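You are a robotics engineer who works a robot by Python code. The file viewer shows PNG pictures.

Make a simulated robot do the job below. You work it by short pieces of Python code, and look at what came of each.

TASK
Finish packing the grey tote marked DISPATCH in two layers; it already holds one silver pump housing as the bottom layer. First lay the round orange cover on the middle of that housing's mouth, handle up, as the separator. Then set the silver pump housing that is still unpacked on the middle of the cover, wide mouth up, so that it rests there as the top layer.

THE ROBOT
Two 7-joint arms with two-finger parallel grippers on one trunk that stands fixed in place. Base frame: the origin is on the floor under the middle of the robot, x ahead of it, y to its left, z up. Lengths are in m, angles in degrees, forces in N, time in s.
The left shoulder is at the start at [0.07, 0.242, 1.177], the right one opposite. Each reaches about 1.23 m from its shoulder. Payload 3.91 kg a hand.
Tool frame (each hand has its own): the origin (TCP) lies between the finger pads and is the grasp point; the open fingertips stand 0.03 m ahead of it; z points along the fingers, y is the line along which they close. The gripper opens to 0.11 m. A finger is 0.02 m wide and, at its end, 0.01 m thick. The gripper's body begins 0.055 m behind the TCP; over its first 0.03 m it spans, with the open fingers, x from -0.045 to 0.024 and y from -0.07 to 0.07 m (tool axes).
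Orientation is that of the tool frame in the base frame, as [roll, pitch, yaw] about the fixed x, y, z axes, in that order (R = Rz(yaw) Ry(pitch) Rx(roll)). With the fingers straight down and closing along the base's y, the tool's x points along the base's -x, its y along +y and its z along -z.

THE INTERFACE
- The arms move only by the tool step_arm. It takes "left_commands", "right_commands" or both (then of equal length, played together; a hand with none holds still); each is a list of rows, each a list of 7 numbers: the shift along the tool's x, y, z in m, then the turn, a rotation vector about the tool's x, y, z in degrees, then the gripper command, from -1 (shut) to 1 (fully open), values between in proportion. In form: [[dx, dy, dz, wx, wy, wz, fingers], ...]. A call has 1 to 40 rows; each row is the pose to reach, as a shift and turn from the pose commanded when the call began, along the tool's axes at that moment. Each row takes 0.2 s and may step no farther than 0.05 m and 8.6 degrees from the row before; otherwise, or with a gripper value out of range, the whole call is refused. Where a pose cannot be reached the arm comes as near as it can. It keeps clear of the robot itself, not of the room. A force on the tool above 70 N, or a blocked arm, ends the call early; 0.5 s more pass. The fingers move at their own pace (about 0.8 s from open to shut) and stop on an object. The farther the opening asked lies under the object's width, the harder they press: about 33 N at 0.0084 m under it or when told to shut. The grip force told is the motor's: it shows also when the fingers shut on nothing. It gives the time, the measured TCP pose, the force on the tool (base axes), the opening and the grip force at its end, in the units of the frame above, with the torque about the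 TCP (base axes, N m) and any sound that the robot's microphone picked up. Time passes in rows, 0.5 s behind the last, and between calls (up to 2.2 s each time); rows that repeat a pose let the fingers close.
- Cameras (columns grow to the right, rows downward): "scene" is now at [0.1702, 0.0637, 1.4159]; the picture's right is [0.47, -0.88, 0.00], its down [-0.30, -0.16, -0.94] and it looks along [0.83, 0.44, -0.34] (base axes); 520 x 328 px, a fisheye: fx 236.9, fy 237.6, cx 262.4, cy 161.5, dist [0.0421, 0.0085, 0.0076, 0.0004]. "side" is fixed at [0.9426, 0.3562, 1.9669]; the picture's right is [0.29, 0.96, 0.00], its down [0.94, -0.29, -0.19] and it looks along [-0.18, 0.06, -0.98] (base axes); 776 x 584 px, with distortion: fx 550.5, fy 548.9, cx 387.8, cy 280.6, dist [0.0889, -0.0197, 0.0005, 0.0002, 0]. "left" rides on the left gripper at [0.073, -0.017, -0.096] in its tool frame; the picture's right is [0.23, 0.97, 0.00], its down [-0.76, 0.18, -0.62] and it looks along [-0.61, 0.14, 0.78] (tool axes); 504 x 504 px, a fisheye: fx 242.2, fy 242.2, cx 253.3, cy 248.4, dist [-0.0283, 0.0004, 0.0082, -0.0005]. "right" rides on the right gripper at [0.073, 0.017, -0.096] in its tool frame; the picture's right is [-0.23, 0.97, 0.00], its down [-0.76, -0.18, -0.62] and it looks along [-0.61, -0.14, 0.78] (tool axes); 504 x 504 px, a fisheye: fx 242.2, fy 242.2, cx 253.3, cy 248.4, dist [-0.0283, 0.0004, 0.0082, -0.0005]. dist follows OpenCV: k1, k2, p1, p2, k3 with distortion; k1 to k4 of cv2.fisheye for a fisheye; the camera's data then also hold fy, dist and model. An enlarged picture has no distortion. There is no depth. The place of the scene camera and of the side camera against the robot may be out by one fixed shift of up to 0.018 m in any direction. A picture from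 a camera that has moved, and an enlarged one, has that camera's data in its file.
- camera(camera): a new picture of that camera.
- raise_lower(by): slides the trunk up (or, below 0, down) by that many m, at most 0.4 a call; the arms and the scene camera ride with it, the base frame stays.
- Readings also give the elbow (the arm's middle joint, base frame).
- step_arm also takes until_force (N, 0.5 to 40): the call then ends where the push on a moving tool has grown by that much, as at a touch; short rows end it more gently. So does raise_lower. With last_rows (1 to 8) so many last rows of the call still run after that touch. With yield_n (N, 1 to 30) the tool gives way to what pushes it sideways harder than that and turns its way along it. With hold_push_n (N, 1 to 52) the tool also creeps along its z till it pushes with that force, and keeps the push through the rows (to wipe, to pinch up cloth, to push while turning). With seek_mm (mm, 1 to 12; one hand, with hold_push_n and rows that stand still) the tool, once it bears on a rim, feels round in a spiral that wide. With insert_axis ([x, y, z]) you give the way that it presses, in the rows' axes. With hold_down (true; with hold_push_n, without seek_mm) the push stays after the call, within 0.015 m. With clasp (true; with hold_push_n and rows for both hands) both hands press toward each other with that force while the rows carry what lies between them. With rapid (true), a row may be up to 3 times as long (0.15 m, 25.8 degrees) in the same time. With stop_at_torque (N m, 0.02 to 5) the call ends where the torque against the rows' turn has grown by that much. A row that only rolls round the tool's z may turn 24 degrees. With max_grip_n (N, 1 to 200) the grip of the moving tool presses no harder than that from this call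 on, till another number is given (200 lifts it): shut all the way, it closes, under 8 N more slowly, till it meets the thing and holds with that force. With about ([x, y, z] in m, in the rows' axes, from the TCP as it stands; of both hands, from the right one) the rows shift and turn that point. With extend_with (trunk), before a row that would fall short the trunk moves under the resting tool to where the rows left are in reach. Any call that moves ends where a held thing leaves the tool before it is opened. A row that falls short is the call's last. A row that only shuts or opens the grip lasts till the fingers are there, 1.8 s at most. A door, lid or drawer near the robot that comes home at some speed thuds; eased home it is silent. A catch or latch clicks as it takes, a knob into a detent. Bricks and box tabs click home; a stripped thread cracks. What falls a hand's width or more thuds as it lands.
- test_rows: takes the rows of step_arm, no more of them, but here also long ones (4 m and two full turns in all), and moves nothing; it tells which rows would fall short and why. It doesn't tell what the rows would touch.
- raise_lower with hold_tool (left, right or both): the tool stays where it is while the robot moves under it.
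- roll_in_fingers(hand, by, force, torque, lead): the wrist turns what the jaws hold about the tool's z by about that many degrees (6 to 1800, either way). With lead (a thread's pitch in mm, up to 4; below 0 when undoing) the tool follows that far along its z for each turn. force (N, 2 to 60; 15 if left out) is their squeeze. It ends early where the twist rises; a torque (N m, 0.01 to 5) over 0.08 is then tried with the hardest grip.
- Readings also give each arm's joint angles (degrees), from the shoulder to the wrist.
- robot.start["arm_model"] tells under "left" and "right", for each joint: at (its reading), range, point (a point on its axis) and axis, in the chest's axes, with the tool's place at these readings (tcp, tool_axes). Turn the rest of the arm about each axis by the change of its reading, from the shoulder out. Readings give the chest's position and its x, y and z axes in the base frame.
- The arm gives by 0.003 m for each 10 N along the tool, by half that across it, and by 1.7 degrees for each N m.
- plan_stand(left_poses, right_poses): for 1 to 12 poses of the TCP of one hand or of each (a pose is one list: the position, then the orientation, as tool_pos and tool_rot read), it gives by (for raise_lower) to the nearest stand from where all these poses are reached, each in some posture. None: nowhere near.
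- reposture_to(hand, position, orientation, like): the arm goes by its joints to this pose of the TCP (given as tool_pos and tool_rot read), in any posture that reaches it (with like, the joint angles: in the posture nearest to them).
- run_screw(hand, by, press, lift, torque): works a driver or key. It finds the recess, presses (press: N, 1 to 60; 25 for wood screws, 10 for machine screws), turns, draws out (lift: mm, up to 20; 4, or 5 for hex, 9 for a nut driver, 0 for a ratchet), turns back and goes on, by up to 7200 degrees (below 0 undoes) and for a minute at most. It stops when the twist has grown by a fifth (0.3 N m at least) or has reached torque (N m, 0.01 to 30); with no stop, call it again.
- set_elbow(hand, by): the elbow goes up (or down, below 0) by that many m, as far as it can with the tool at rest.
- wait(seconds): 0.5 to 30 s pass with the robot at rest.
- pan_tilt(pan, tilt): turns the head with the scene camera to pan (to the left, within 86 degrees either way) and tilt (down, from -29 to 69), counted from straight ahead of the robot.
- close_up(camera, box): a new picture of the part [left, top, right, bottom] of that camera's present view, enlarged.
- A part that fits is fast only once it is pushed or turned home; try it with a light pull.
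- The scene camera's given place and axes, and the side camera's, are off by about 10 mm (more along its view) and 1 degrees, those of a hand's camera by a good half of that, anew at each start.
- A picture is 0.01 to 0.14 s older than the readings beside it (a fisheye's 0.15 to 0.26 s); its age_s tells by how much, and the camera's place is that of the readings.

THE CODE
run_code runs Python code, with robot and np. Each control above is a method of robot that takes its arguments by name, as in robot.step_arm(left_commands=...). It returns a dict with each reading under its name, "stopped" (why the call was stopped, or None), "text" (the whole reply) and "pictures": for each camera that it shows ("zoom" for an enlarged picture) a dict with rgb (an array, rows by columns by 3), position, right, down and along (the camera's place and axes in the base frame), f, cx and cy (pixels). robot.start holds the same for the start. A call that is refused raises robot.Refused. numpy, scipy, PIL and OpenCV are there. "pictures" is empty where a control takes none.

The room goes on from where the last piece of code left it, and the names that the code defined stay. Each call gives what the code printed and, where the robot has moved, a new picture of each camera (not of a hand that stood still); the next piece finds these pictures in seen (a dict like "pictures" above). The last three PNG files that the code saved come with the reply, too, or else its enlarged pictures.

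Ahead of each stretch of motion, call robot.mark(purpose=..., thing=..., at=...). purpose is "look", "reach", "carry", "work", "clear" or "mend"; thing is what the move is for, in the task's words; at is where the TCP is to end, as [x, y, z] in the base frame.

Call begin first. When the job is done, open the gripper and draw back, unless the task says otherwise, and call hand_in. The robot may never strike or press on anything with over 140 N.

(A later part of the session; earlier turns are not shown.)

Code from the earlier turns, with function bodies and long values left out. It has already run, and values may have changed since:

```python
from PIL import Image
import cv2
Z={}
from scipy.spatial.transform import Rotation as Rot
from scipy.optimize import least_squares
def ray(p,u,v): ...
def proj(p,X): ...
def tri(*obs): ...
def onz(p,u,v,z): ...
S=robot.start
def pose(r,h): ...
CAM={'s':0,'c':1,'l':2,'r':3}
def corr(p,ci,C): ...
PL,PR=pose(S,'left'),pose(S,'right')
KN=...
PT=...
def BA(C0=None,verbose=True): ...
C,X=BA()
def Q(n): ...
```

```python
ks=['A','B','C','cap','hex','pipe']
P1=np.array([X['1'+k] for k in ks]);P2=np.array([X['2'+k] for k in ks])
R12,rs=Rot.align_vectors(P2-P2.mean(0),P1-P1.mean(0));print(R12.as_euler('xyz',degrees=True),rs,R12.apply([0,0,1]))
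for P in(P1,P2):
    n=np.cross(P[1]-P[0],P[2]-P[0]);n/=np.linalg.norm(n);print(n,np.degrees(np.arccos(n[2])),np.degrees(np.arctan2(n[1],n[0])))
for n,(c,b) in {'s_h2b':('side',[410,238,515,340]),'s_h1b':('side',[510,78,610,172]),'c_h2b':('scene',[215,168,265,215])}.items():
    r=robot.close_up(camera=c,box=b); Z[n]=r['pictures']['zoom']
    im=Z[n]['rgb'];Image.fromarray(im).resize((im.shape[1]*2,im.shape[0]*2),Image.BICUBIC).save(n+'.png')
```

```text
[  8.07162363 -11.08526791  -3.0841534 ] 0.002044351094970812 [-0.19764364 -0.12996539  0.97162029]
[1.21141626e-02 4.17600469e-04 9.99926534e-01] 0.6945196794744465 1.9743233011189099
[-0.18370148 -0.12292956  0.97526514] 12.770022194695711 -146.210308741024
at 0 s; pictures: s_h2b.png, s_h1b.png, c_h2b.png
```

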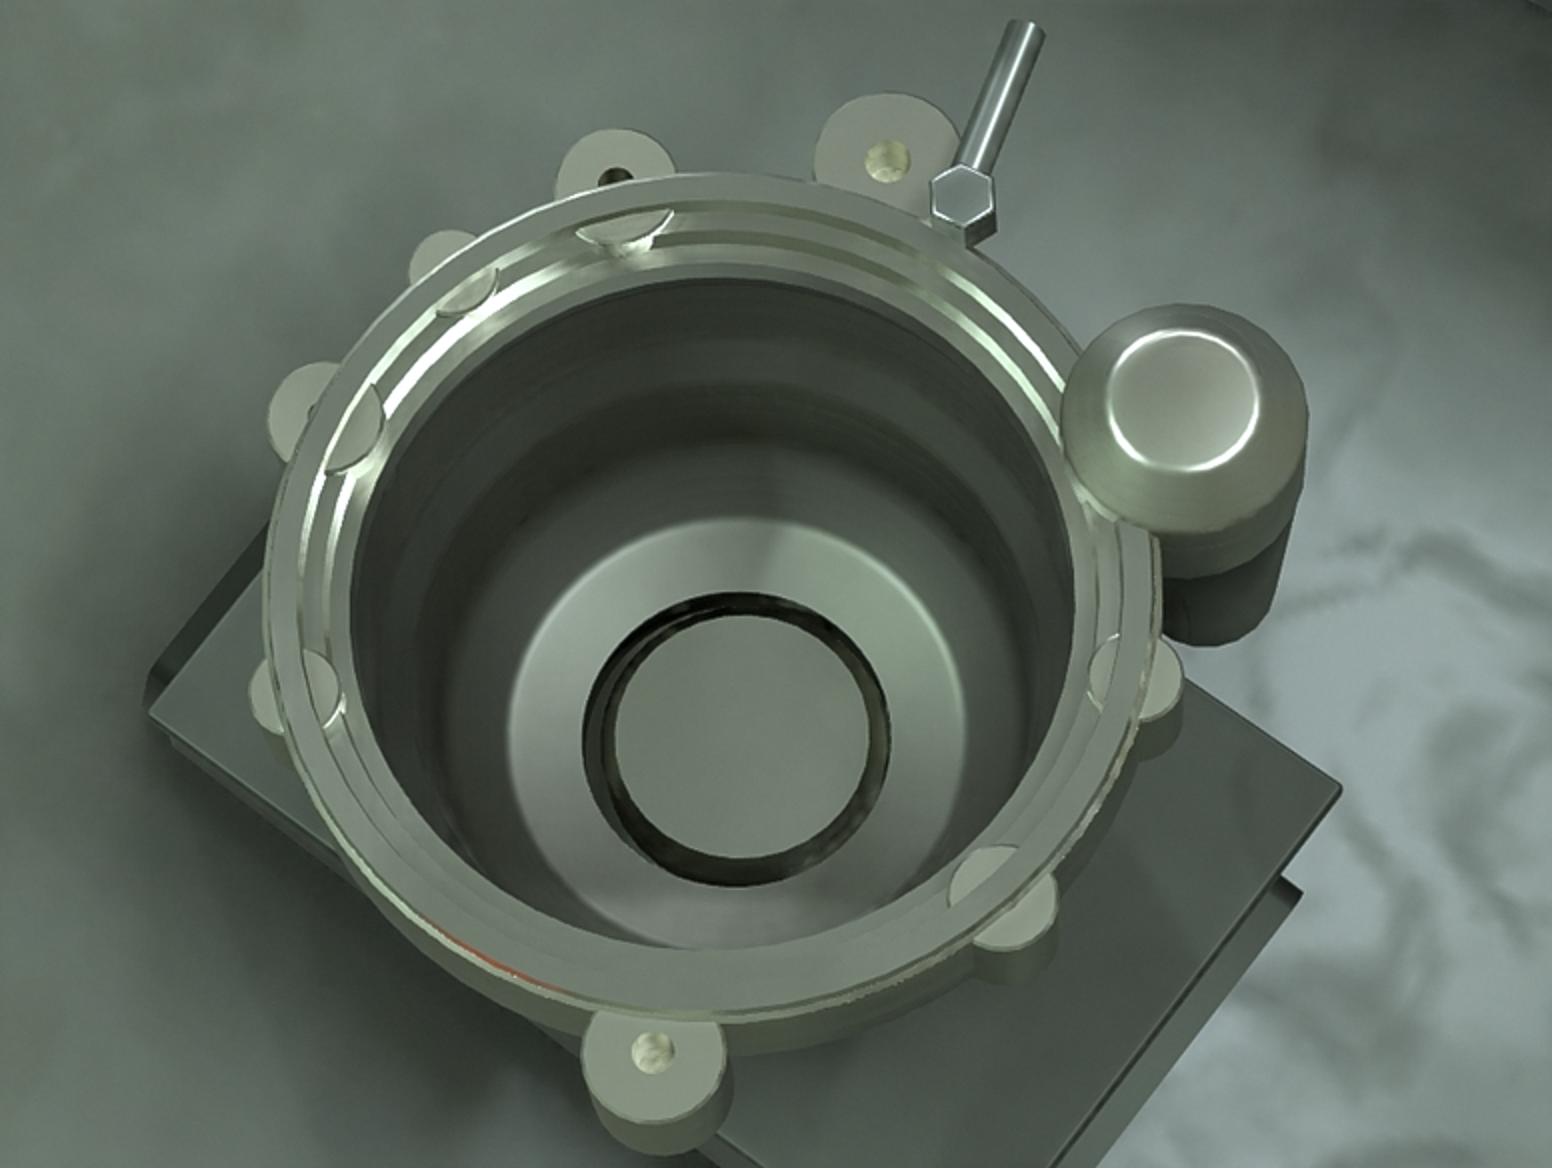

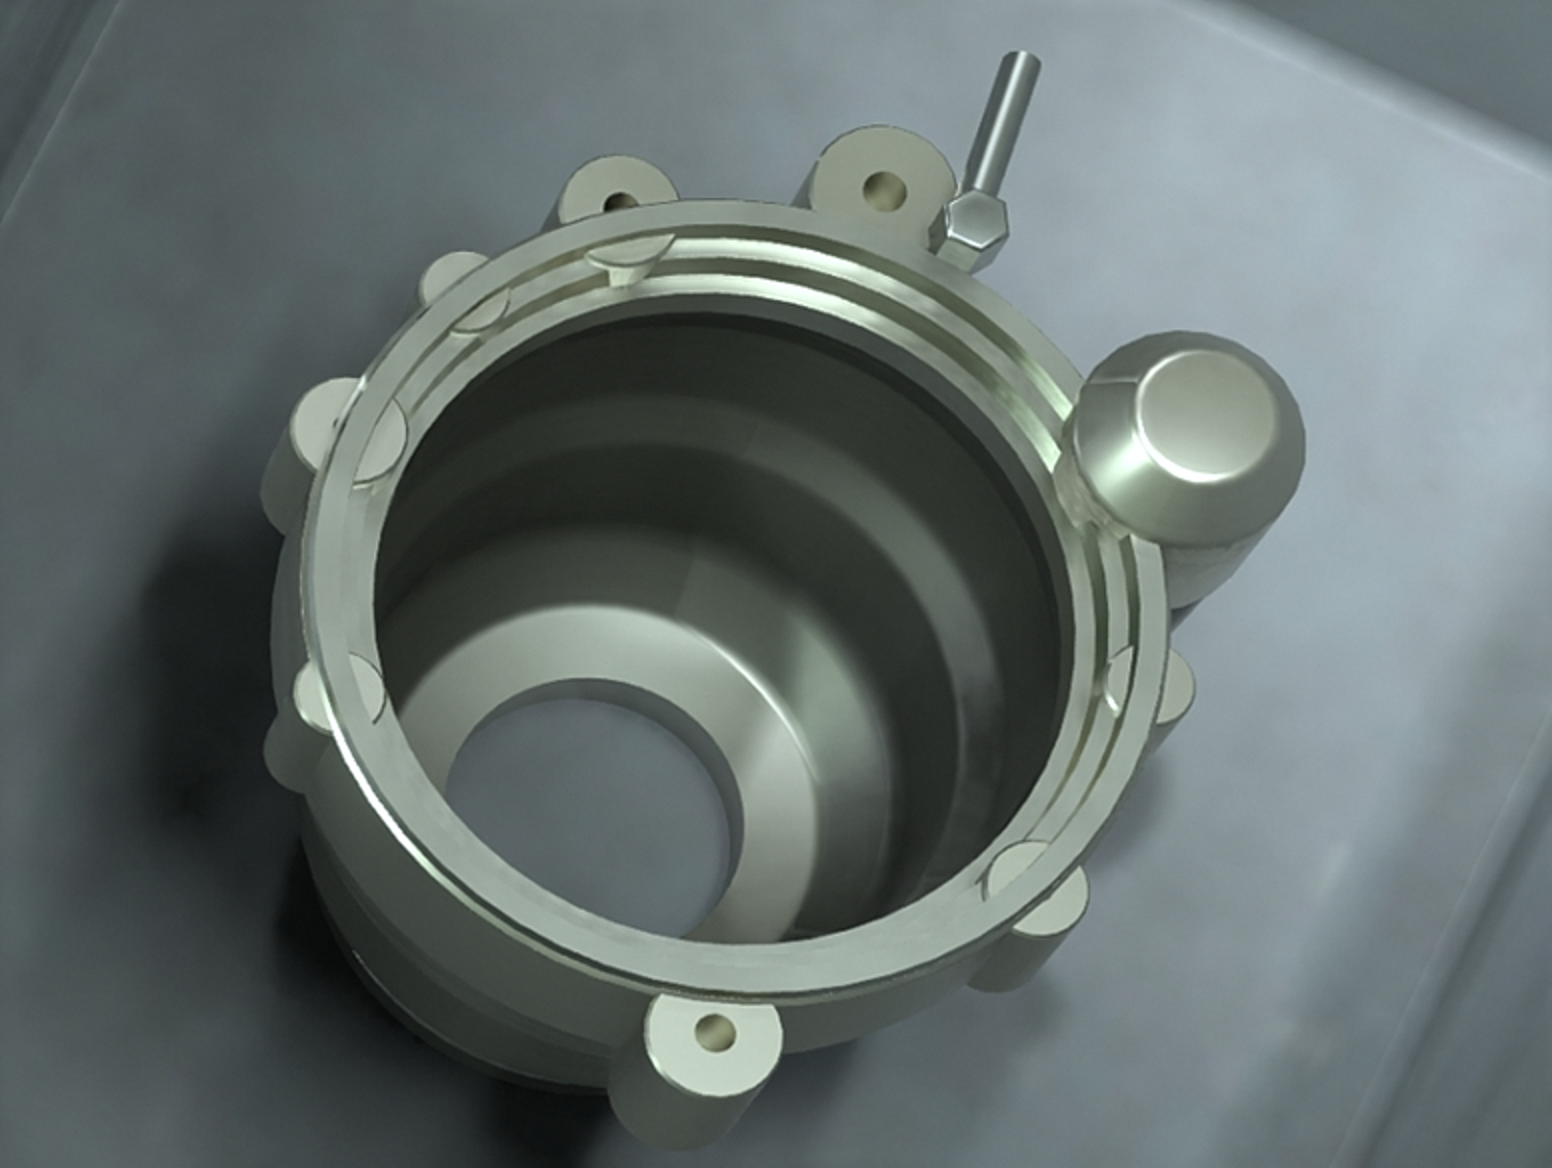

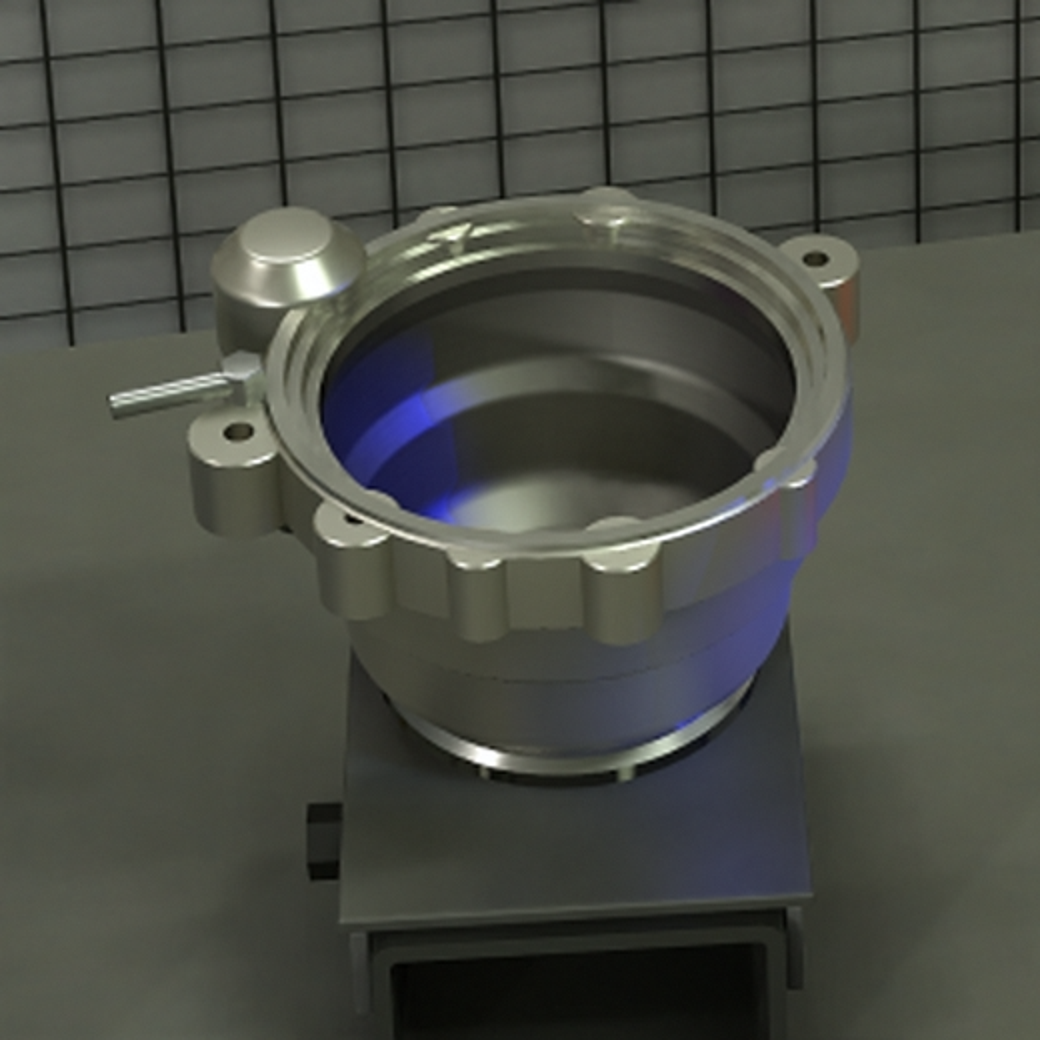

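```python
def fitcirc(obs,c0,r0,n=None,z=None):
    rays=[ray(p,u,v) for p,pts in obs for u,v in pts]
    def res(x):
        c=x[:3];nn=np.array([x[4],x[5],1.]) if n is None else np.array(n,float);nn=nn/np.linalg.norm(nn)
        r=[np.linalg.norm(o+d*((c-o)@nn)/(d@nn)-c)-x[3] for o,d in rays]
        if z is not None:r.append((c[2]-z)*10)
        return np.array(r)
    s=least_squares(res,np.r_[c0,r0,0,0] if n is None else np.r_[c0,r0],x_scale=.01)
    nn=np.array([s.x[4],s.x[5],1.]) if n is None else np.array(n,float);nn/=np.linalg.norm(nn)
    return s.x[:3].round(4),round(s.x[3],4),nn.round(4),round(np.std(s.fun)*1000,2)
h=lambda L:np.array(L)/2
in2s=h([(720,277),(351,620),(1075,610),(720,949),(500,345),(950,355),(480,862),(900,905),(385,475),(1040,750)])
in2c=h([(323,412),(797,385),(560,250),(400,295),(720,287),(560,532),(420,503),(720,489)])
print('h2 inner',fitcirc([(Q('s_h2b'),in2s),(Q('c_h2b'),in2c[:5])],[.82,.52,1.05],.048))
out2s=h([(720,172),(270,600),(1152,600),(720,1011),(500,228),(1020,284),(400,896),(1080,825),(345,362)])
out2c=h([(266,398),(847,375),(540,195),(400,233),(720,220),(550,549),(420,529),(720,509)])
print('h2 outer',fitcirc([(Q('s_h2b'),out2s),(Q('c_h2b'),out2c)],[.82,.52,1.05],.06))
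out1s=h([(720,199),(313,600),(1168,600),(740,993),(520,243),(1020,306),(430,866),(1110,800)])
out1l=[(215,150),(55,290),(332,255),(140,408),(100,213),(290,175),(215,392),(70,365),(280,350)]
print('h1 outer',fitcirc([(Q('s_h1b'),out1s),(Q('l_h1'),out1l)],[.58,.81,.99],.06,n=[0,0,1]))
in1s=h([(720,312),(374,600),(1062,620),(720,943),(500,367),(950,400),(500,848),(940,880)])
print('h1 inner',fitcirc([(Q('s_h1b'),in1s)],[.58,.81,.99],.06,n=[0,0,1],z=.988))
hole1=h([(585,678),(744,830),(700,718),(480,720),(715,925)])
print('h1 hole',fitcirc([(Q('s_h1b'),hole1),(Q('l_h1'),[(181,225),(125,276),(165,260),(172,198),(92,260)])],[.58,.81,.91],.02,n=[0,0,1]))
hole1b=h([(580,698),(730,840),(690,740),(480,738),(708,925)])
print('h1 hole bottom',fitcirc([(Q('s_h1b'),hole1b),(Q('l_h1'),[(174,225),(125,272),(160,256),(165,197),(93,257)])],[.58,.81,.91],.02,n=[0,0,1]))
covs=[(392,118),(217,298),(568,298),(392,480),(268,171),(516,171),(268,426),(516,426)]
covc=[(136,245),(368,264),(230,194),(270,314),(170,205),(330,216),(170,289),(340,302)]
print('cover',fitcirc([(Q('s_cov'),covs),(Q('c_cov'),covc)],[.98,.3,.91],.06,n=[0,0,1]))
print('handle ends',onz(Q('s_cov'),357,234,.9295),onz(Q('s_cov'),423,366,.9295),'thick',np.linalg.norm(onz(Q('s_cov'),382,300,.9295)-onz(Q('s_cov'),396,294,.9295)))
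sd=corr(S['pictures']['side'],0,C);lf=corr(S['pictures']['left'],2,C)
print('tote corners',tri((sd,446,160),(lf,195,203),(Q('c_tote'),470,203)),tri((sd,603,236),(lf,292,320),(Q('c_tote'),470,127)),tri((sd,699,40),(lf,478,232),(Q('c_tote'),193,152)),tri((lf,462,75),(Q('c_tote'),78,254)))
for n,(c,b) in {'c_covb':('scene',[292,196,328,226])}.items():
    r=robot.close_up(camera=c,box=b); Z[n]=r['pictures']['zoom']
    im=Z[n]['rgb'];Image.fromarray(im[130:400,80:440]).resize((360*4,270*4),Image.BICUBIC).save(n+'.png')
```

```text
h2 inner (array([0.8275, 0.5187, 1.0446]), np.float64(0.0527), array([-0.1945, -0.1314,  0.9721]), np.float64(0.58))
h2 outer (array([0.8253, 0.5175, 1.053 ]), np.float64(0.0645), array([-0.185 , -0.1201,  0.9754]), np.float64(0.49))
h1 outer (array([0.5793, 0.804 , 0.9932]), np.float64(0.0638), array([0., 0., 1.]), np.float64(1.13))
h1 inner (array([0.581 , 0.8021, 0.988 ]), np.float64(0.0516), array([0., 0., 1.]), np.float64(0.5))
h1 hole (array([0.5795, 0.8045, 0.9125]), np.float64(0.0252), array([0., 0., 1.]), np.float64(0.54))
h1 hole bottom (array([0.5799, 0.8043, 0.9086]), np.float64(0.0238), array([0., 0., 1.]), np.float64(0.38))
cover (array([0.986 , 0.3006, 0.9106]), np.float64(0.0553), array([0., 0., 1.]), np.float64(0.38))
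handle ends [0.96392617 0.29674981 0.9295    ] [1.00779729 0.30470233 0.9295    ] thick 0.004660138801440387
tote corners (array([0.6149, 0.5675, 1.0797]), [0.0021, 0.0024, 0.0032]) (array([0.8162, 0.7647, 1.0782]), [0.0044, 0.0052, 0.0015]) (array([0.5396, 1.0428, 1.082 ]), [0.0017, 0.0021, 0.0009]) (array([0.3441, 0.8435, 1.0789]), [0.0014, 0.0014])
at 0 s; pictures: c_covb.png
```

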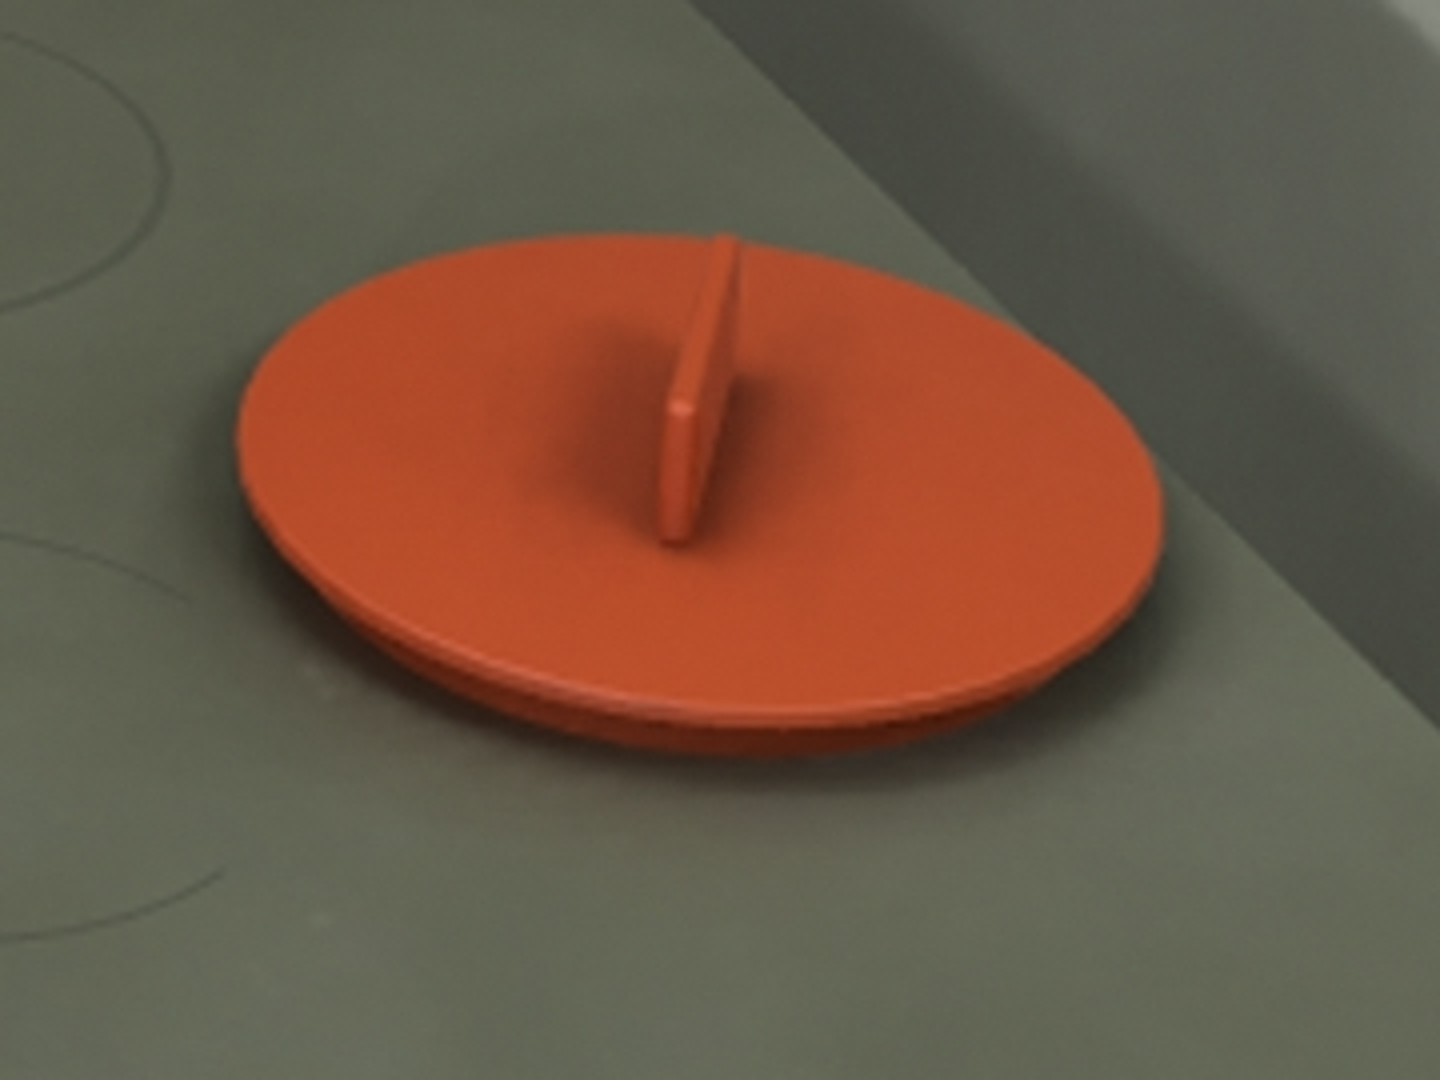

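```python
from scipy.spatial.transform import Slerp
from scipy.special import comb
cab,e=tri((sd,236,514),(Q('c_rf'),93.5,11));print('cabinet corner',cab,e)
cab2=onz(sd,360,583,cab[2]);sc=corr(S['pictures']['scene'],1,C);print(cab2,onz(sc,306,130,cab[2]))
d=(cab2-cab)[:2];d/=np.linalg.norm(d);print('dir',d,'cover dist',d[0]*(.3006-cab[1])-d[1]*(.986-cab[0]))
def Rdown(yaw): return Rot.from_euler('xyz',[180,0,180+yaw],degrees=True).as_matrix()
def bez(P,n=400):
    P=np.array(P,float);k=len(P)-1;t=np.linspace(0,1,n)[:,None]
    return sum(comb(k,i)*t**i*(1-t)**(k-i)*P[i] for i in range(k+1))
def prof(n,a=.25):
    t=np.linspace(0,1,1001);v=np.minimum(1,np.minimum(t,1-t)/a+.08);s=np.cumsum(v);s=(s-s[0])/(s[-1]-s[0])
    return np.interp(np.arange(1,n+1)/n,t,s)
def mkrows(p0,R0,curve,R1,g0,g1,n,rspan=(0,1),gspan=(0,1),a=.25):
    L=np.r_[0,np.cumsum(np.linalg.norm(np.diff(curve,axis=0),axis=1))];rv=Rot.from_matrix(R0.T@R1).as_rotvec(degrees=True)
    rows=[];W=[]
    for s in prof(n,a):
        p=np.array([np.interp(s*L[-1],L,curve[:,i]) for i in range(3)]);W.append(p)
        sr=np.clip((s-rspan[0])/(rspan[1]-rspan[0]),0,1);sg=np.clip((s-gspan[0])/(gspan[1]-gspan[0]),0,1)
        rows.append([float(x) for x in np.r_[R0.T@(p-p0),rv*sr,g0+(g1-g0)*sg]])
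    return rows,np.array(W)
gw=lambda w:2*w/.11-1
def show(r):
    for k in('stopped','clock','left_tool_pos','left_tool_rot','left_wrist_force','left_ft_torque','left_width','left_finger_force','left_joint angles','left_elbow','chest position'):print(k,r.get(k))
    print([l for l in r['text'].split('\n') if not l.startswith(('left_','right_','chest','clock','trunk','head'))])
p0,R0=pose(S,'left')
tgt=np.array([.986,.3006,1.0])
rows,W=mkrows(p0,R0,bez([p0,[.78,.45,1.235],[.986,.3006,1.2],tgt]),Rdown(10.3),1,gw(.035),20,rspan=(0,.85),gspan=(.1,.8))
print(W.round(3))
print(robot.test_rows(left_commands=rows)['text'])
```

```text
cabinet corner [1.044  0.1116 1.1458] [0.0003, 0.0003]
[1.17688973 0.24935576 1.1458    ] [1.39880815 0.47290691 1.1458    ]
dir [0.69428125 0.71970379] cover dist 0.17296197614897602
[[0.553 0.62  1.235]
 [0.566 0.61  1.235]
 [0.585 0.596 1.235]
 [0.612 0.576 1.234]
 [0.644 0.552 1.232]
 [0.677 0.527 1.23 ]
 [0.711 0.503 1.227]
 [0.744 0.478 1.222]
 [0.777 0.453 1.216]
 [0.81  0.429 1.208]
 [0.843 0.405 1.197]
 [0.875 0.382 1.183]
 [0.905 0.36  1.165]
 [0.933 0.339 1.141]
 [0.956 0.322 1.112]
 [0.973 0.31  1.078]
 [0.982 0.304 1.047]
 [0.985 0.301 1.023]
 [0.986 0.301 1.007]
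 [0.986 0.301 1.   ]]
left hand would fall short: row 16, 17, 18, 19, 20 (row 16: joint 1, 2 at its end (1 is at the shoulder); short by 0.016 m and 0.0 degrees; another posture of the arm reaches the last pose; with extend_with the robot looks for a place from which the rows are in reach)
at 0 s; pictures: scene, side
```

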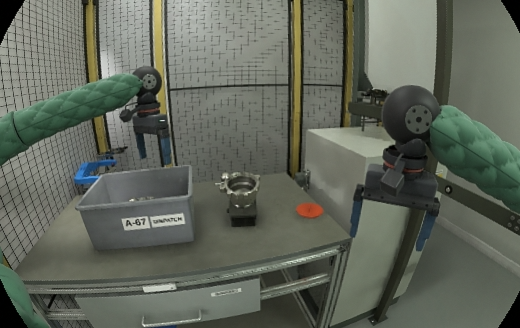

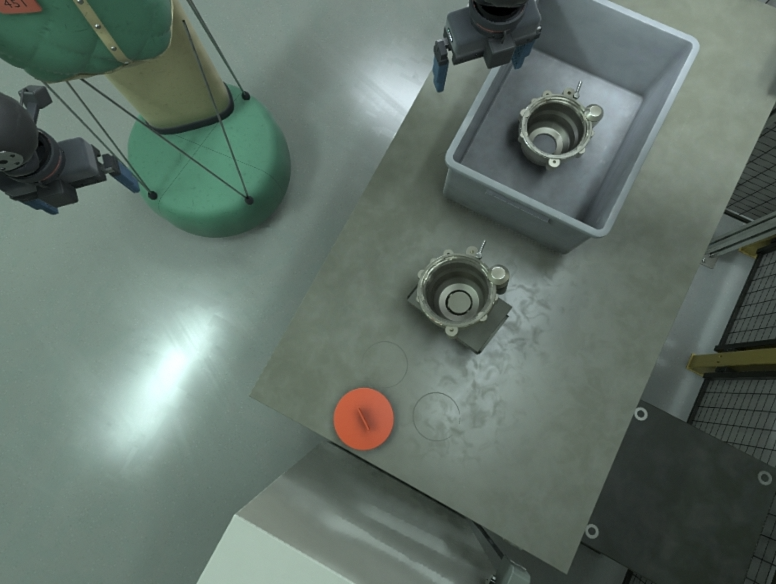

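```python
AM=S['arm_model']['left'];rng=np.array(AM['range'])
CP=np.array(S['chest position']);CA=np.array(S['chest axes']).T
def fk(q):
    R=np.eye(3);t=np.zeros(3);pts=[]
    for i in range(7):
        a=np.array(AM['axis'][i]);p=np.array(AM['point'][i]);pts.append(R@p+t)
        Ri=Rot.from_rotvec(a/np.linalg.norm(a)*np.radians(q[i]-AM['at'][i])).as_matrix()
        t=R@(p-Ri@p)+t;R=R@Ri
    return CP+CA@(R@np.array(AM['tcp'])+t),CA@R@np.array(AM['tool_axes']).T,np.array([CP+CA@p for p in pts])
q0=np.array(AM['at']);a=fk(q0);print(a[0],a[1].round(3),a[2][3])
def ik(p,R,qs,ez):
    def res(q):
        a,b,c=fk(q);return np.r_[(a-p)*100,Rot.from_matrix(b.T@R).as_rotvec()*30,(c[3][2]-ez)*5]
    s=least_squares(res,qs,bounds=(rng[:,0],rng[:,1]));return s.x,s.cost
n2=np.array([-.188,-.124,.9745]);n2/=np.linalg.norm(n2)
Rt=Rot.align_vectors([n2],[[0,0,1]])[0].as_matrix()
for ez in(1.22,1.28,1.33):
  for nm,p,R in(('above cover',tgt,Rdown(10)),('cover',[.986,.3,.944],Rdown(10)),('mid',[.8,.53,1.17],Rdown(5)),('over tote',[.58,.8,1.17],Rdown(0)),('tote',[.58,.8,1.025],Rdown(0)),('h2',[.857,.47,1.055],Rt@Rdown(33)),('over tote2',[.6,.72,1.22],Rdown(0))):
    q,c=ik(np.array(p),R,[100,30,80,60,90,-100,80],ez);print(ez,nm,q.round(0),round(c,4),fk(q)[2][3].round(3))
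qa,_=ik(tgt,Rdown(10.3),[100,30,80,60,90,-100,80],1.25)
for s in np.linspace(0,1,11):
    a,b,c=fk(q0+(qa-q0)*s);print(a.round(3),b[:,2].round(2),c[3].round(3))
```

```text
[0.5373256  0.6207736  1.24080194] [[-1.     0.     0.007]
 [ 0.     1.     0.004]
 [-0.007  0.003 -1.   ]] [0.07057091 0.76595746 1.31836261]
1.22 above cover [  96.   34. -100.   65.   98.  -86.   40.] 0.0 [0.535 0.517 1.22 ]
1.22 cover [  97.   33. -109.   65.  102.  -79.   39.] 0.0 [0.54 0.51 1.22]
1.22 mid [  98.   62.  -81.   87.   93. -106.   31.] 0.0 [0.352 0.704 1.22 ]
1.22 over tote [ 166.   89. -147.   92.   92. -109.    2.] 0.0066 [0.107 0.783 1.197]
1.22 tote [-66.  87.  71.  95.  89. -95.   3.] 0.0335 [0.082 0.785 1.168]
1.22 h2 [ 99.  58. -95.  91.  83. -87.  66.] 0.0 [0.381 0.684 1.22 ]
1.22 over tote2 [ 129.   85. -107.   96.   96. -112.   12.] 0.0 [0.141 0.779 1.22 ]
1.28 above cover [ 105.   32. -117.   65.  110.  -78.   38.] 0.0 [0.536 0.5   1.28 ]
1.28 cover [ 105.   30. -126.   65.  115.  -71.   37.] 0.0 [0.544 0.484 1.28 ]
1.28 mid [ 113.   62. -102.   87.  100.  -98.   30.] 0.0 [0.337 0.703 1.28 ]
1.28 over tote [ 166.   89. -147.   92.   92. -109.    2.] 0.0856 [0.107 0.783 1.198]
1.28 tote [-66.  87.  71.  95.  89. -95.   3.] 0.1561 [0.082 0.785 1.168]
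1.28 h2 [ 111.   57. -113.   91.   89.  -79.   66.] 0.0 [0.378 0.676 1.28 ]
1.28 over tote2 [ 165.   82. -147.   96.  100. -107.   11.] 0.0042 [0.125 0.775 1.262]
1.33 above cover [ 111.   28. -132.   65.  122.  -71.   35.] 0.0 [0.537 0.471 1.33 ]
1.33 cover [ 111.   24. -142.   65.  129.  -64.   32.] 0.0 [0.549 0.445 1.33 ]
1.33 mid [ 124.   60. -119.   87.  106.  -92.   28.] 0.0 [0.328 0.694 1.33 ]
1.33 over tote [ 166.   89. -147.   92.   92. -109.    2.] 0.2195 [0.107 0.783 1.198]
1.33 tote [-66.  87.  71.  95.  89. -95.   3.] 0.327 [0.082 0.785 1.168]
1.33 h2 [ 120.   54. -127.   91.   95.  -73.   66.] 0.0 [0.378 0.661 1.33 ]
1.33 over tote2 [ 165.   82. -147.   96.  100. -107.   11.] 0.0581 [0.125 0.775 1.262]
[0.537 0.621 1.241] [ 0.01  0.   -1.  ] [0.071 0.766 1.318]
[0.559 0.657 1.179] [ 0.02 -0.15 -0.99] [0.078 0.78  1.25 ]
[0.593 0.667 1.113] [ 0.02 -0.28 -0.96] [0.104 0.784 1.186]
[0.639 0.651 1.048] [ 0.01 -0.38 -0.93] [0.148 0.778 1.133]
[0.692 0.612 0.994] [-0.02 -0.45 -0.9 ] [0.204 0.762 1.095]
[0.749 0.557 0.953] [-0.06 -0.47 -0.88] [0.269 0.737 1.076]
[0.803 0.492 0.929] [-0.1  -0.46 -0.88] [0.337 0.704 1.075]
[0.854 0.428 0.92 ] [-0.12 -0.4  -0.91] [0.402 0.663 1.095]
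[0.901 0.371 0.928] [-0.12 -0.3  -0.95] [0.46  0.617 1.133]
[0.944 0.328 0.953] [-0.08 -0.17 -0.98] [0.505 0.565 1.185]
[0.986 0.301 1.   ] [-0.  0. -1.] [0.535 0.51  1.25 ]
at 0 s; pictures: none, as the robot has not moved
```

```python
def jac(q):
    a,b,_=fk(q);J=np.zeros((6,7))
    for i in range(7):
        d=np.zeros(7);d[i]=.05;a2,b2,_=fk(q+d);J[:,i]=np.r_[a2-a,Rot.from_matrix(b2@b.T).as_rotvec()*.3]/np.radians(.05)
    return a,b,J
OFF=p0-fk(q0)[0]
def track(q,p,R):
    for it in range(6):
        a,b,J=jac(q);e=np.r_[p-OFF-a,Rot.from_matrix(R@b.T).as_rotvec()*.3]
        if np.linalg.norm(e)<3e-4:break
        fr=np.ones(7)
        for k in range(3):
            Jf=J*fr;dq=np.degrees(Jf.T@np.linalg.solve(Jf@Jf.T+1e-4*np.eye(6),e))
            bad=(q+dq<rng[:,0])|(q+dq>rng[:,1])
            if not bad.any():break
            fr[bad]=0
        q=np.clip(q+dq,rng[:,0],rng[:,1])
    return q,np.linalg.norm(e)
WP=[([.777,.453,1.216],Rdown(6)),([.933,.339,1.141],Rdown(10)),([.986,.3,1.0],Rdown(10)),([.986,.3,.944],Rdown(10)),([.96,.33,1.12],Rdown(10)),([.8,.53,1.17],Rdown(5)),([.58,.8,1.15],Rdown(0)),([.58,.8,1.025],Rdown(0)),([.58,.8,1.15],Rdown(0)),([.84,.46,1.14],Rt@Rdown(33)),([.857,.47,1.055],Rt@Rdown(33)),([.83,.46,1.2],Rt@Rdown(33)),([.58,.746,1.2],Rdown(0)),([.58,.746,1.08],Rdown(0))]
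for by in(-.2,.15,.22,.3):
    wp=[(p0-[0,0,by],R0)]+[(np.array(p)-[0,0,by],R) for p,R in WP]
    rr=[[float(x) for x in np.r_[R0.T@(p-p0),Rot.from_matrix(R0.T@R).as_rotvec(degrees=True),1]] for p,R in wp]
    t=robot.test_rows(left_commands=rr);print(by,t['text'],list(t))
    q=q0.copy();pp,RR=p0,R0
    for p,R in wp:
        n=int(np.linalg.norm(p-pp)/.02)+1;sl=Slerp([0,1],Rot.from_matrix([RR,R]))
        for s in np.arange(1,n+1)/n:q,e=track(q,pp+(p-pp)*s,sl(s).as_matrix())
        pp,RR=p,R;print('  ',(p+[0,0,by]).round(2),q.round(0),round(e,3),(fk(q)[2][3]+[0,0,by]).round(2))
```

```text
-0.2 left hand would fall short: row 4, 5, 6 (row 4: joint 1, 2 at its end (1 is at the shoulder); short by 0.078 m and 0.0 degrees; another posture of the arm reaches the last pose; with extend_with the robot looks for a place from which the rows are in reach) ['stopped', 'text', 'left hand would fall short', 'pictures']
   [0.55 0.62 1.23] [   6.  120.   17.   96.  124. -108.   14.] 0.0 [0.08 0.71 1.26]
   [0.78 0.45 1.22] [-25. 142.  30.  79. 136. -93.  22.] 0.0 [0.28 0.56 1.36]
   [0.93 0.34 1.14] [ -55.  147.   65.   62.  117. -100.   35.] 0.0 [0.47 0.51 1.23]
   [0.99 0.3  1.  ] [-65. 147.  69.  65. 111. -91.  38.] 0.015 [0.5  0.51 1.16]
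   [0.99 0.3  0.94] [-65. 147.  63.  67. 114. -85.  38.] 0.014 [0.51 0.51 1.16]
   [0.96 0.33 1.12] [ -65.  147.   83.   59.  104. -106.   36.] 0.004 [0.5  0.51 1.17]
   [0.8  0.53 1.17] [ -57.  125.   83.   76.  104. -114.   27.] 0.0 [0.36 0.67 1.16]
   [0.58 0.8  1.15] [  -7.  105.   31.   82.  103. -115.    0.] 0.0 [0.12 0.76 1.13]
   [0.58 0.8  1.02] [  -6.   94.   29.   91.   95. -112.    3.] 0.0 [0.11 0.78 1.03]
   [0.58 0.8  1.15] [  -7.  105.   31.   82.  103. -115.    0.] 0.0 [0.12 0.76 1.13]
   [0.84 0.46 1.14] [-33. 137.  39.  83. 117. -83.  56.] 0.0 [0.32 0.59 1.31]
   [0.86 0.47 1.06] [-37. 136.  37.  86. 115. -77.  57.] 0.0 [0.34 0.6  1.28]
   [0.83 0.46 1.2 ] [-31. 139.  40.  79. 119. -87.  54.] 0.0 [0.31 0.58 1.32]
   [0.58 0.75 1.2 ] [  -5.  111.   29.   84.  110. -114.    5.] 0.0 [0.12 0.74 1.18]
   [0.58 0.75 1.08] [  -2.  100.   25.   93.  102. -111.    8.] 0.0 [0.11 0.77 1.09]
0.15 every row is in reach ['stopped', 'text', 'every row is in reach', 'pictures']
   [0.55 0.62 1.23] [ 26. 101. -21. 117. 101. -90.  22.] 0.0 [0.06 0.78 1.42]
   [0.78 0.45 1.22] [  64.   56.  -44.   99.   79. -115.   41.] 0.0 [0.37 0.68 1.21]
   [0.93 0.34 1.14] [  69.   37.  -52.   77.   67. -109.   41.] 0.0 [0.5  0.55 1.19]
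   [0.99 0.3  1.  ] [ 65.  30. -56.  65.  62. -98.  36.] 0.0 [0.52 0.49 1.14]
   [0.99 0.3  0.94] [ 63.  29. -57.  63.  60. -95.  35.] 0.0 [0.51 0.48 1.12]
   [0.96 0.33 1.12] [  69.   35.  -53.   72.   65. -107.   38.] 0.0 [0.51 0.53 1.18]
   [0.8  0.53 1.17] [  62.   59.  -46.   92.   76. -110.   30.] 0.0 [0.35 0.69 1.21]
   [0.58 0.8  1.15] [ 45.  96. -46.  97.  94. -88.   3.] 0.0 [0.07 0.78 1.36]
   [0.58 0.8  1.02] [ 39.  94. -53.  96.  91. -76.   3.] 0.0 [0.08 0.78 1.34]
   [0.58 0.8  1.15] [ 45.  96. -46.  97.  94. -88.   3.] 0.0 [0.07 0.78 1.36]
   [0.84 0.46 1.14] [  60.   54.  -47.   96.   62. -103.   63.] 0.0 [0.38 0.66 1.18]
   [0.86 0.47 1.06] [ 56.  53. -49.  93.  59. -96.  61.] 0.0 [0.37 0.66 1.15]
   [0.83 0.46 1.2 ] [  64.   54.  -46.   97.   64. -108.   63.] 0.0 [0.38 0.67 1.2 ]
   [0.58 0.75 1.2 ] [ 47.  95. -43. 102.  94. -94.   9.] 0.0 [0.07 0.78 1.36]
   [0.58 0.75 1.08] [ 42.  95. -50. 103.  92. -81.   9.] 0.0 [0.08 0.78 1.35]
0.22 every row is in reach ['stopped', 'text', 'every row is in reach', 'pictures']
   [0.55 0.62 1.23] [ 24. 101. -27. 118.  98. -83.  23.] 0.0 [0.07 0.78 1.49]
   [0.78 0.45 1.22] [  53.   53.  -36.  100.   71. -115.   38.] 0.0 [0.36 0.66 1.21]
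   [0.93 0.34 1.14] [  61.   35.  -45.   77.   59. -109.   38.] 0.0 [0.48 0.53 1.19]
   [0.99 0.3  1.  ] [ 59.  27. -49.  62.  54. -97.  33.] 0.0 [0.51 0.46 1.16]
   [0.99 0.3  0.94] [ 57.  26. -50.  59.  52. -93.  31.] 0.0 [0.5  0.45 1.14]
   [0.96 0.33 1.12] [  62.   32.  -46.   71.   57. -106.   35.] 0.0 [0.5  0.51 1.19]
   [0.8  0.53 1.17] [  51.   56.  -37.   92.   69. -109.   28.] 0.0 [0.34 0.68 1.22]
   [0.58 0.8  1.15] [ 24.  97. -35.  97.  95. -78.   3.] 0.0 [0.08 0.78 1.45]
   [0.58 0.8  1.02] [ 20.  91. -40.  94.  90. -70.   3.] 0.0 [0.1  0.78 1.39]
   [0.58 0.8  1.15] [ 24.  97. -35.  97.  95. -78.   3.] 0.0 [0.08 0.78 1.45]
   [0.84 0.46 1.14] [  49.   50.  -38.   96.   54. -103.   60.] 0.0 [0.37 0.64 1.18]
   [0.86 0.47 1.06] [ 45.  49. -40.  91.  51. -96.  58.] 0.0 [0.36 0.63 1.15]
   [0.83 0.46 1.2 ] [  53.   51.  -37.   98.   56. -108.   60.] 0.0 [0.37 0.65 1.2 ]
   [0.58 0.75 1.2 ] [ 24.  98. -31. 103.  96. -82.   9.] 0.0 [0.08 0.78 1.46]
   [0.58 0.75 1.08] [ 20.  94. -37. 101.  90. -73.   9.] 0.0 [0.09 0.78 1.42]
0.3 every row is in reach ['stopped', 'text', 'every row is in reach', 'pictures']
   [0.55 0.62 1.23] [ 21.  99. -32. 118.  92. -77.  24.] 0.0 [0.08 0.78 1.54]
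   [0.78 0.45 1.22] [  46.   53.  -35.   99.   67. -110.   36.] 0.0 [0.34 0.66 1.26]
   [0.93 0.34 1.14] [  56.   33.  -44.   75.   55. -104.   36.] 0.0 [0.47 0.52 1.24]
   [0.99 0.3  1.  ] [ 55.  24. -48.  57.  50. -91.  30.] 0.0 [0.5  0.44 1.21]
   [0.99 0.3  0.94] [ 54.  22. -49.  52.  49. -87.  28.] 0.0 [0.5  0.42 1.19]
   [0.96 0.33 1.12] [  57.   31.  -45.   69.   54. -102.   34.] 0.0 [0.49 0.5  1.24]
   [0.8  0.53 1.17] [  45.   55.  -36.   91.   66. -104.   26.] 0.0 [0.32 0.67 1.26]
   [0.58 0.8  1.15] [ 14.  94. -32.  95.  93. -71.   3.] 0.0 [0.1  0.78 1.5 ]
   [0.58 0.8  1.02] [ 11.  86. -35.  90.  85. -67.   3.] 0.0 [0.11 0.78 1.42]
   [0.58 0.8  1.15] [ 14.  94. -32.  95.  93. -71.   3.] 0.0 [0.1  0.78 1.5 ]
   [0.84 0.46 1.14] [ 43.  48. -37.  94.  49. -98.  59.] 0.0 [0.35 0.63 1.22]
   [0.86 0.47 1.06] [ 40.  46. -39.  88.  46. -91.  56.] 0.0 [0.34 0.62 1.2 ]
   [0.83 0.46 1.2 ] [  46.   49.  -35.   97.   52. -103.   59.] 0.0 [0.35 0.64 1.24]
   [0.58 0.75 1.2 ] [ 14.  97. -29. 102.  94. -74.   9.] 0.0 [0.09 0.78 1.53]
   [0.58 0.75 1.08] [ 11.  89. -32.  99.  86. -69.  10.] 0.0 [0.11 0.78 1.46]
at 0 s; pictures: scene, side
```

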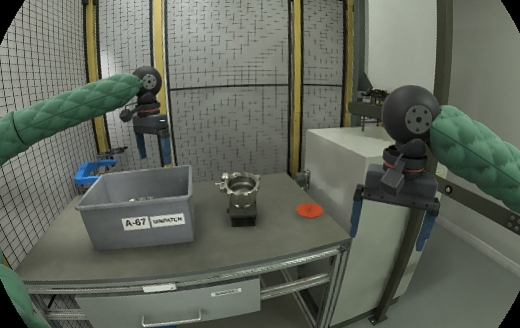

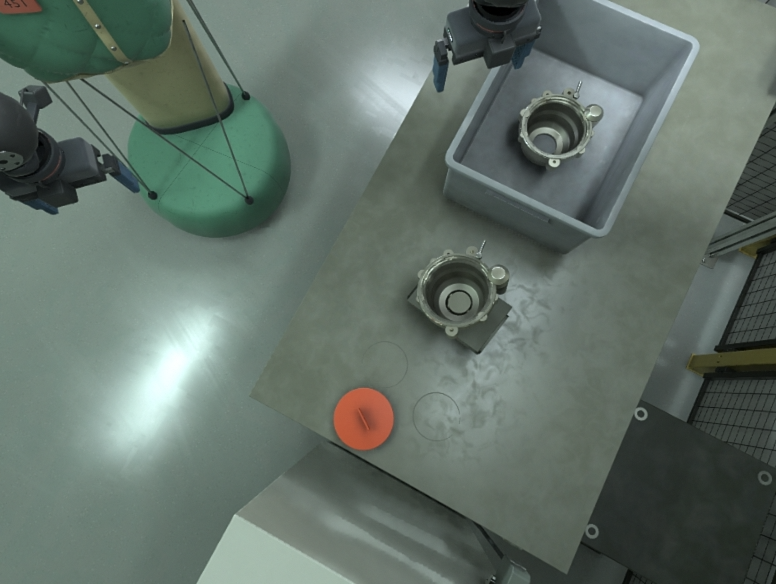

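```python
robot.mark(purpose='reach',thing='round orange cover',at=[.986,.3006,.944])
r=robot.raise_lower(by=.28,hold_tool='left');show(r)
p0,R0=pose(r,'left')
tgt=np.array([.986,.3006,.995])
rows,W=mkrows(p0,R0,bez([p0,[.78,.45,1.225],[.986,.3006,1.19],tgt]),Rdown(10.3),1,gw(.035),20,rspan=(0,.85),gspan=(.1,.8))
print(robot.test_rows(left_commands=rows)['text'])
```

```text
stopped None
clock 4.7
left_tool_pos [0.547, 0.6253, 1.2327]
left_tool_rot [-179.9, -0.1, -179.9]
left_wrist_force [-0.2, 0.2, 0.3]
left_ft_torque [-0.02, -0.01, 0.0]
left_width 0.1101
left_finger_force 0.1
left_joint angles [19.9, 100.2, -30.0, 118.0, 93.8, -76.8, 23.3]
left_elbow [0.0723, 0.7767, 1.539]
chest position [0.0117, 0.0061, 1.4563]
[]
every row is in reach
at 5 s; pictures: scene, right, side
```

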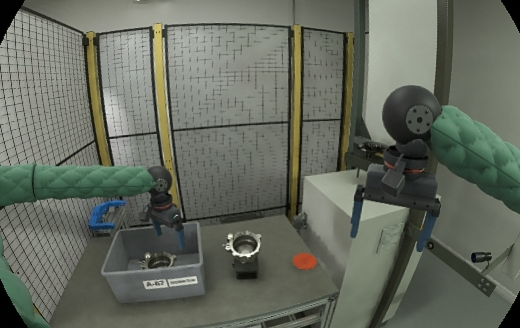

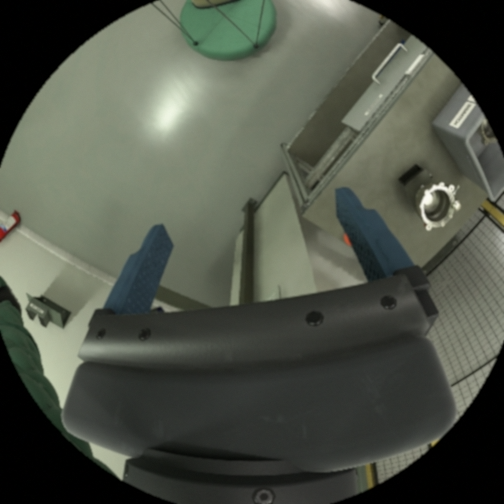

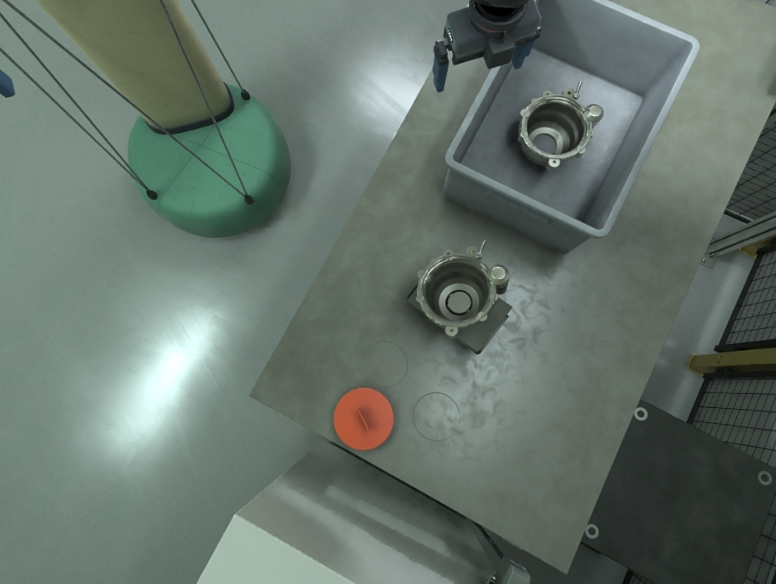

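```python
robot.mark(purpose='reach',thing='round orange cover',at=[.986,.3006,.944])
r=robot.step_arm(left_commands=rows);show(r)
r_ac=r
z=robot.close_up(camera='left',box=[150,110,350,310]);Z['l_cov']=z['pictures']['zoom']
def circ(c,rad,n=(0,0,1),k=90):
    Rn=Rot.align_vectors([n],[[0,0,1]])[0].as_matrix();t=np.linspace(0,2*np.pi,k)
    return np.array(c)+rad*(np.outer(np.cos(t),Rn[:,0])+np.outer(np.sin(t),Rn[:,1]))
def over(n,curves,s=2,dots=True):
    q=Q(n);im=np.array(Image.fromarray(q['rgb']).resize((q['rgb'].shape[1]*s,q['rgb'].shape[0]*s),Image.BICUBIC))
    cols=[(0,255,0),(0,255,255),(255,255,0),(255,0,255),(255,0,0),(80,80,255)]
    for i,c in enumerate(curves):
        for u,v in (proj(q,c)+.5)*s-.5: cv2.circle(im,(int(round(u)),int(round(v))),1,cols[i%6],-1)
    Image.fromarray(im).save(n+'.png')
over('l_cov',[circ([.986,.3006,.9106],.0553),np.linspace([.9639,.2967,.9295],[1.0078,.3047,.9295],12)])
```

```text
stopped None
clock 9.6
left_tool_pos [0.985, 0.298, 0.9972]
left_tool_rot [179.8, 0.1, -170.1]
left_wrist_force [0.3, 0.6, -0.1]
left_ft_torque [-0.01, -0.03, 0.01]
left_width 0.035
left_finger_force 0.0
left_joint angles [58.2, 27.7, -55.5, 60.2, 56.4, -90.0, 33.6]
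left_elbow [0.4993, 0.4678, 1.213]
chest position [0.0163, 0.0024, 1.4577]
["left joints allow a turn about the tool's z of: [210.0, -180.0]"]
at 10 s; pictures: scene, left, side, l_cov.png
```

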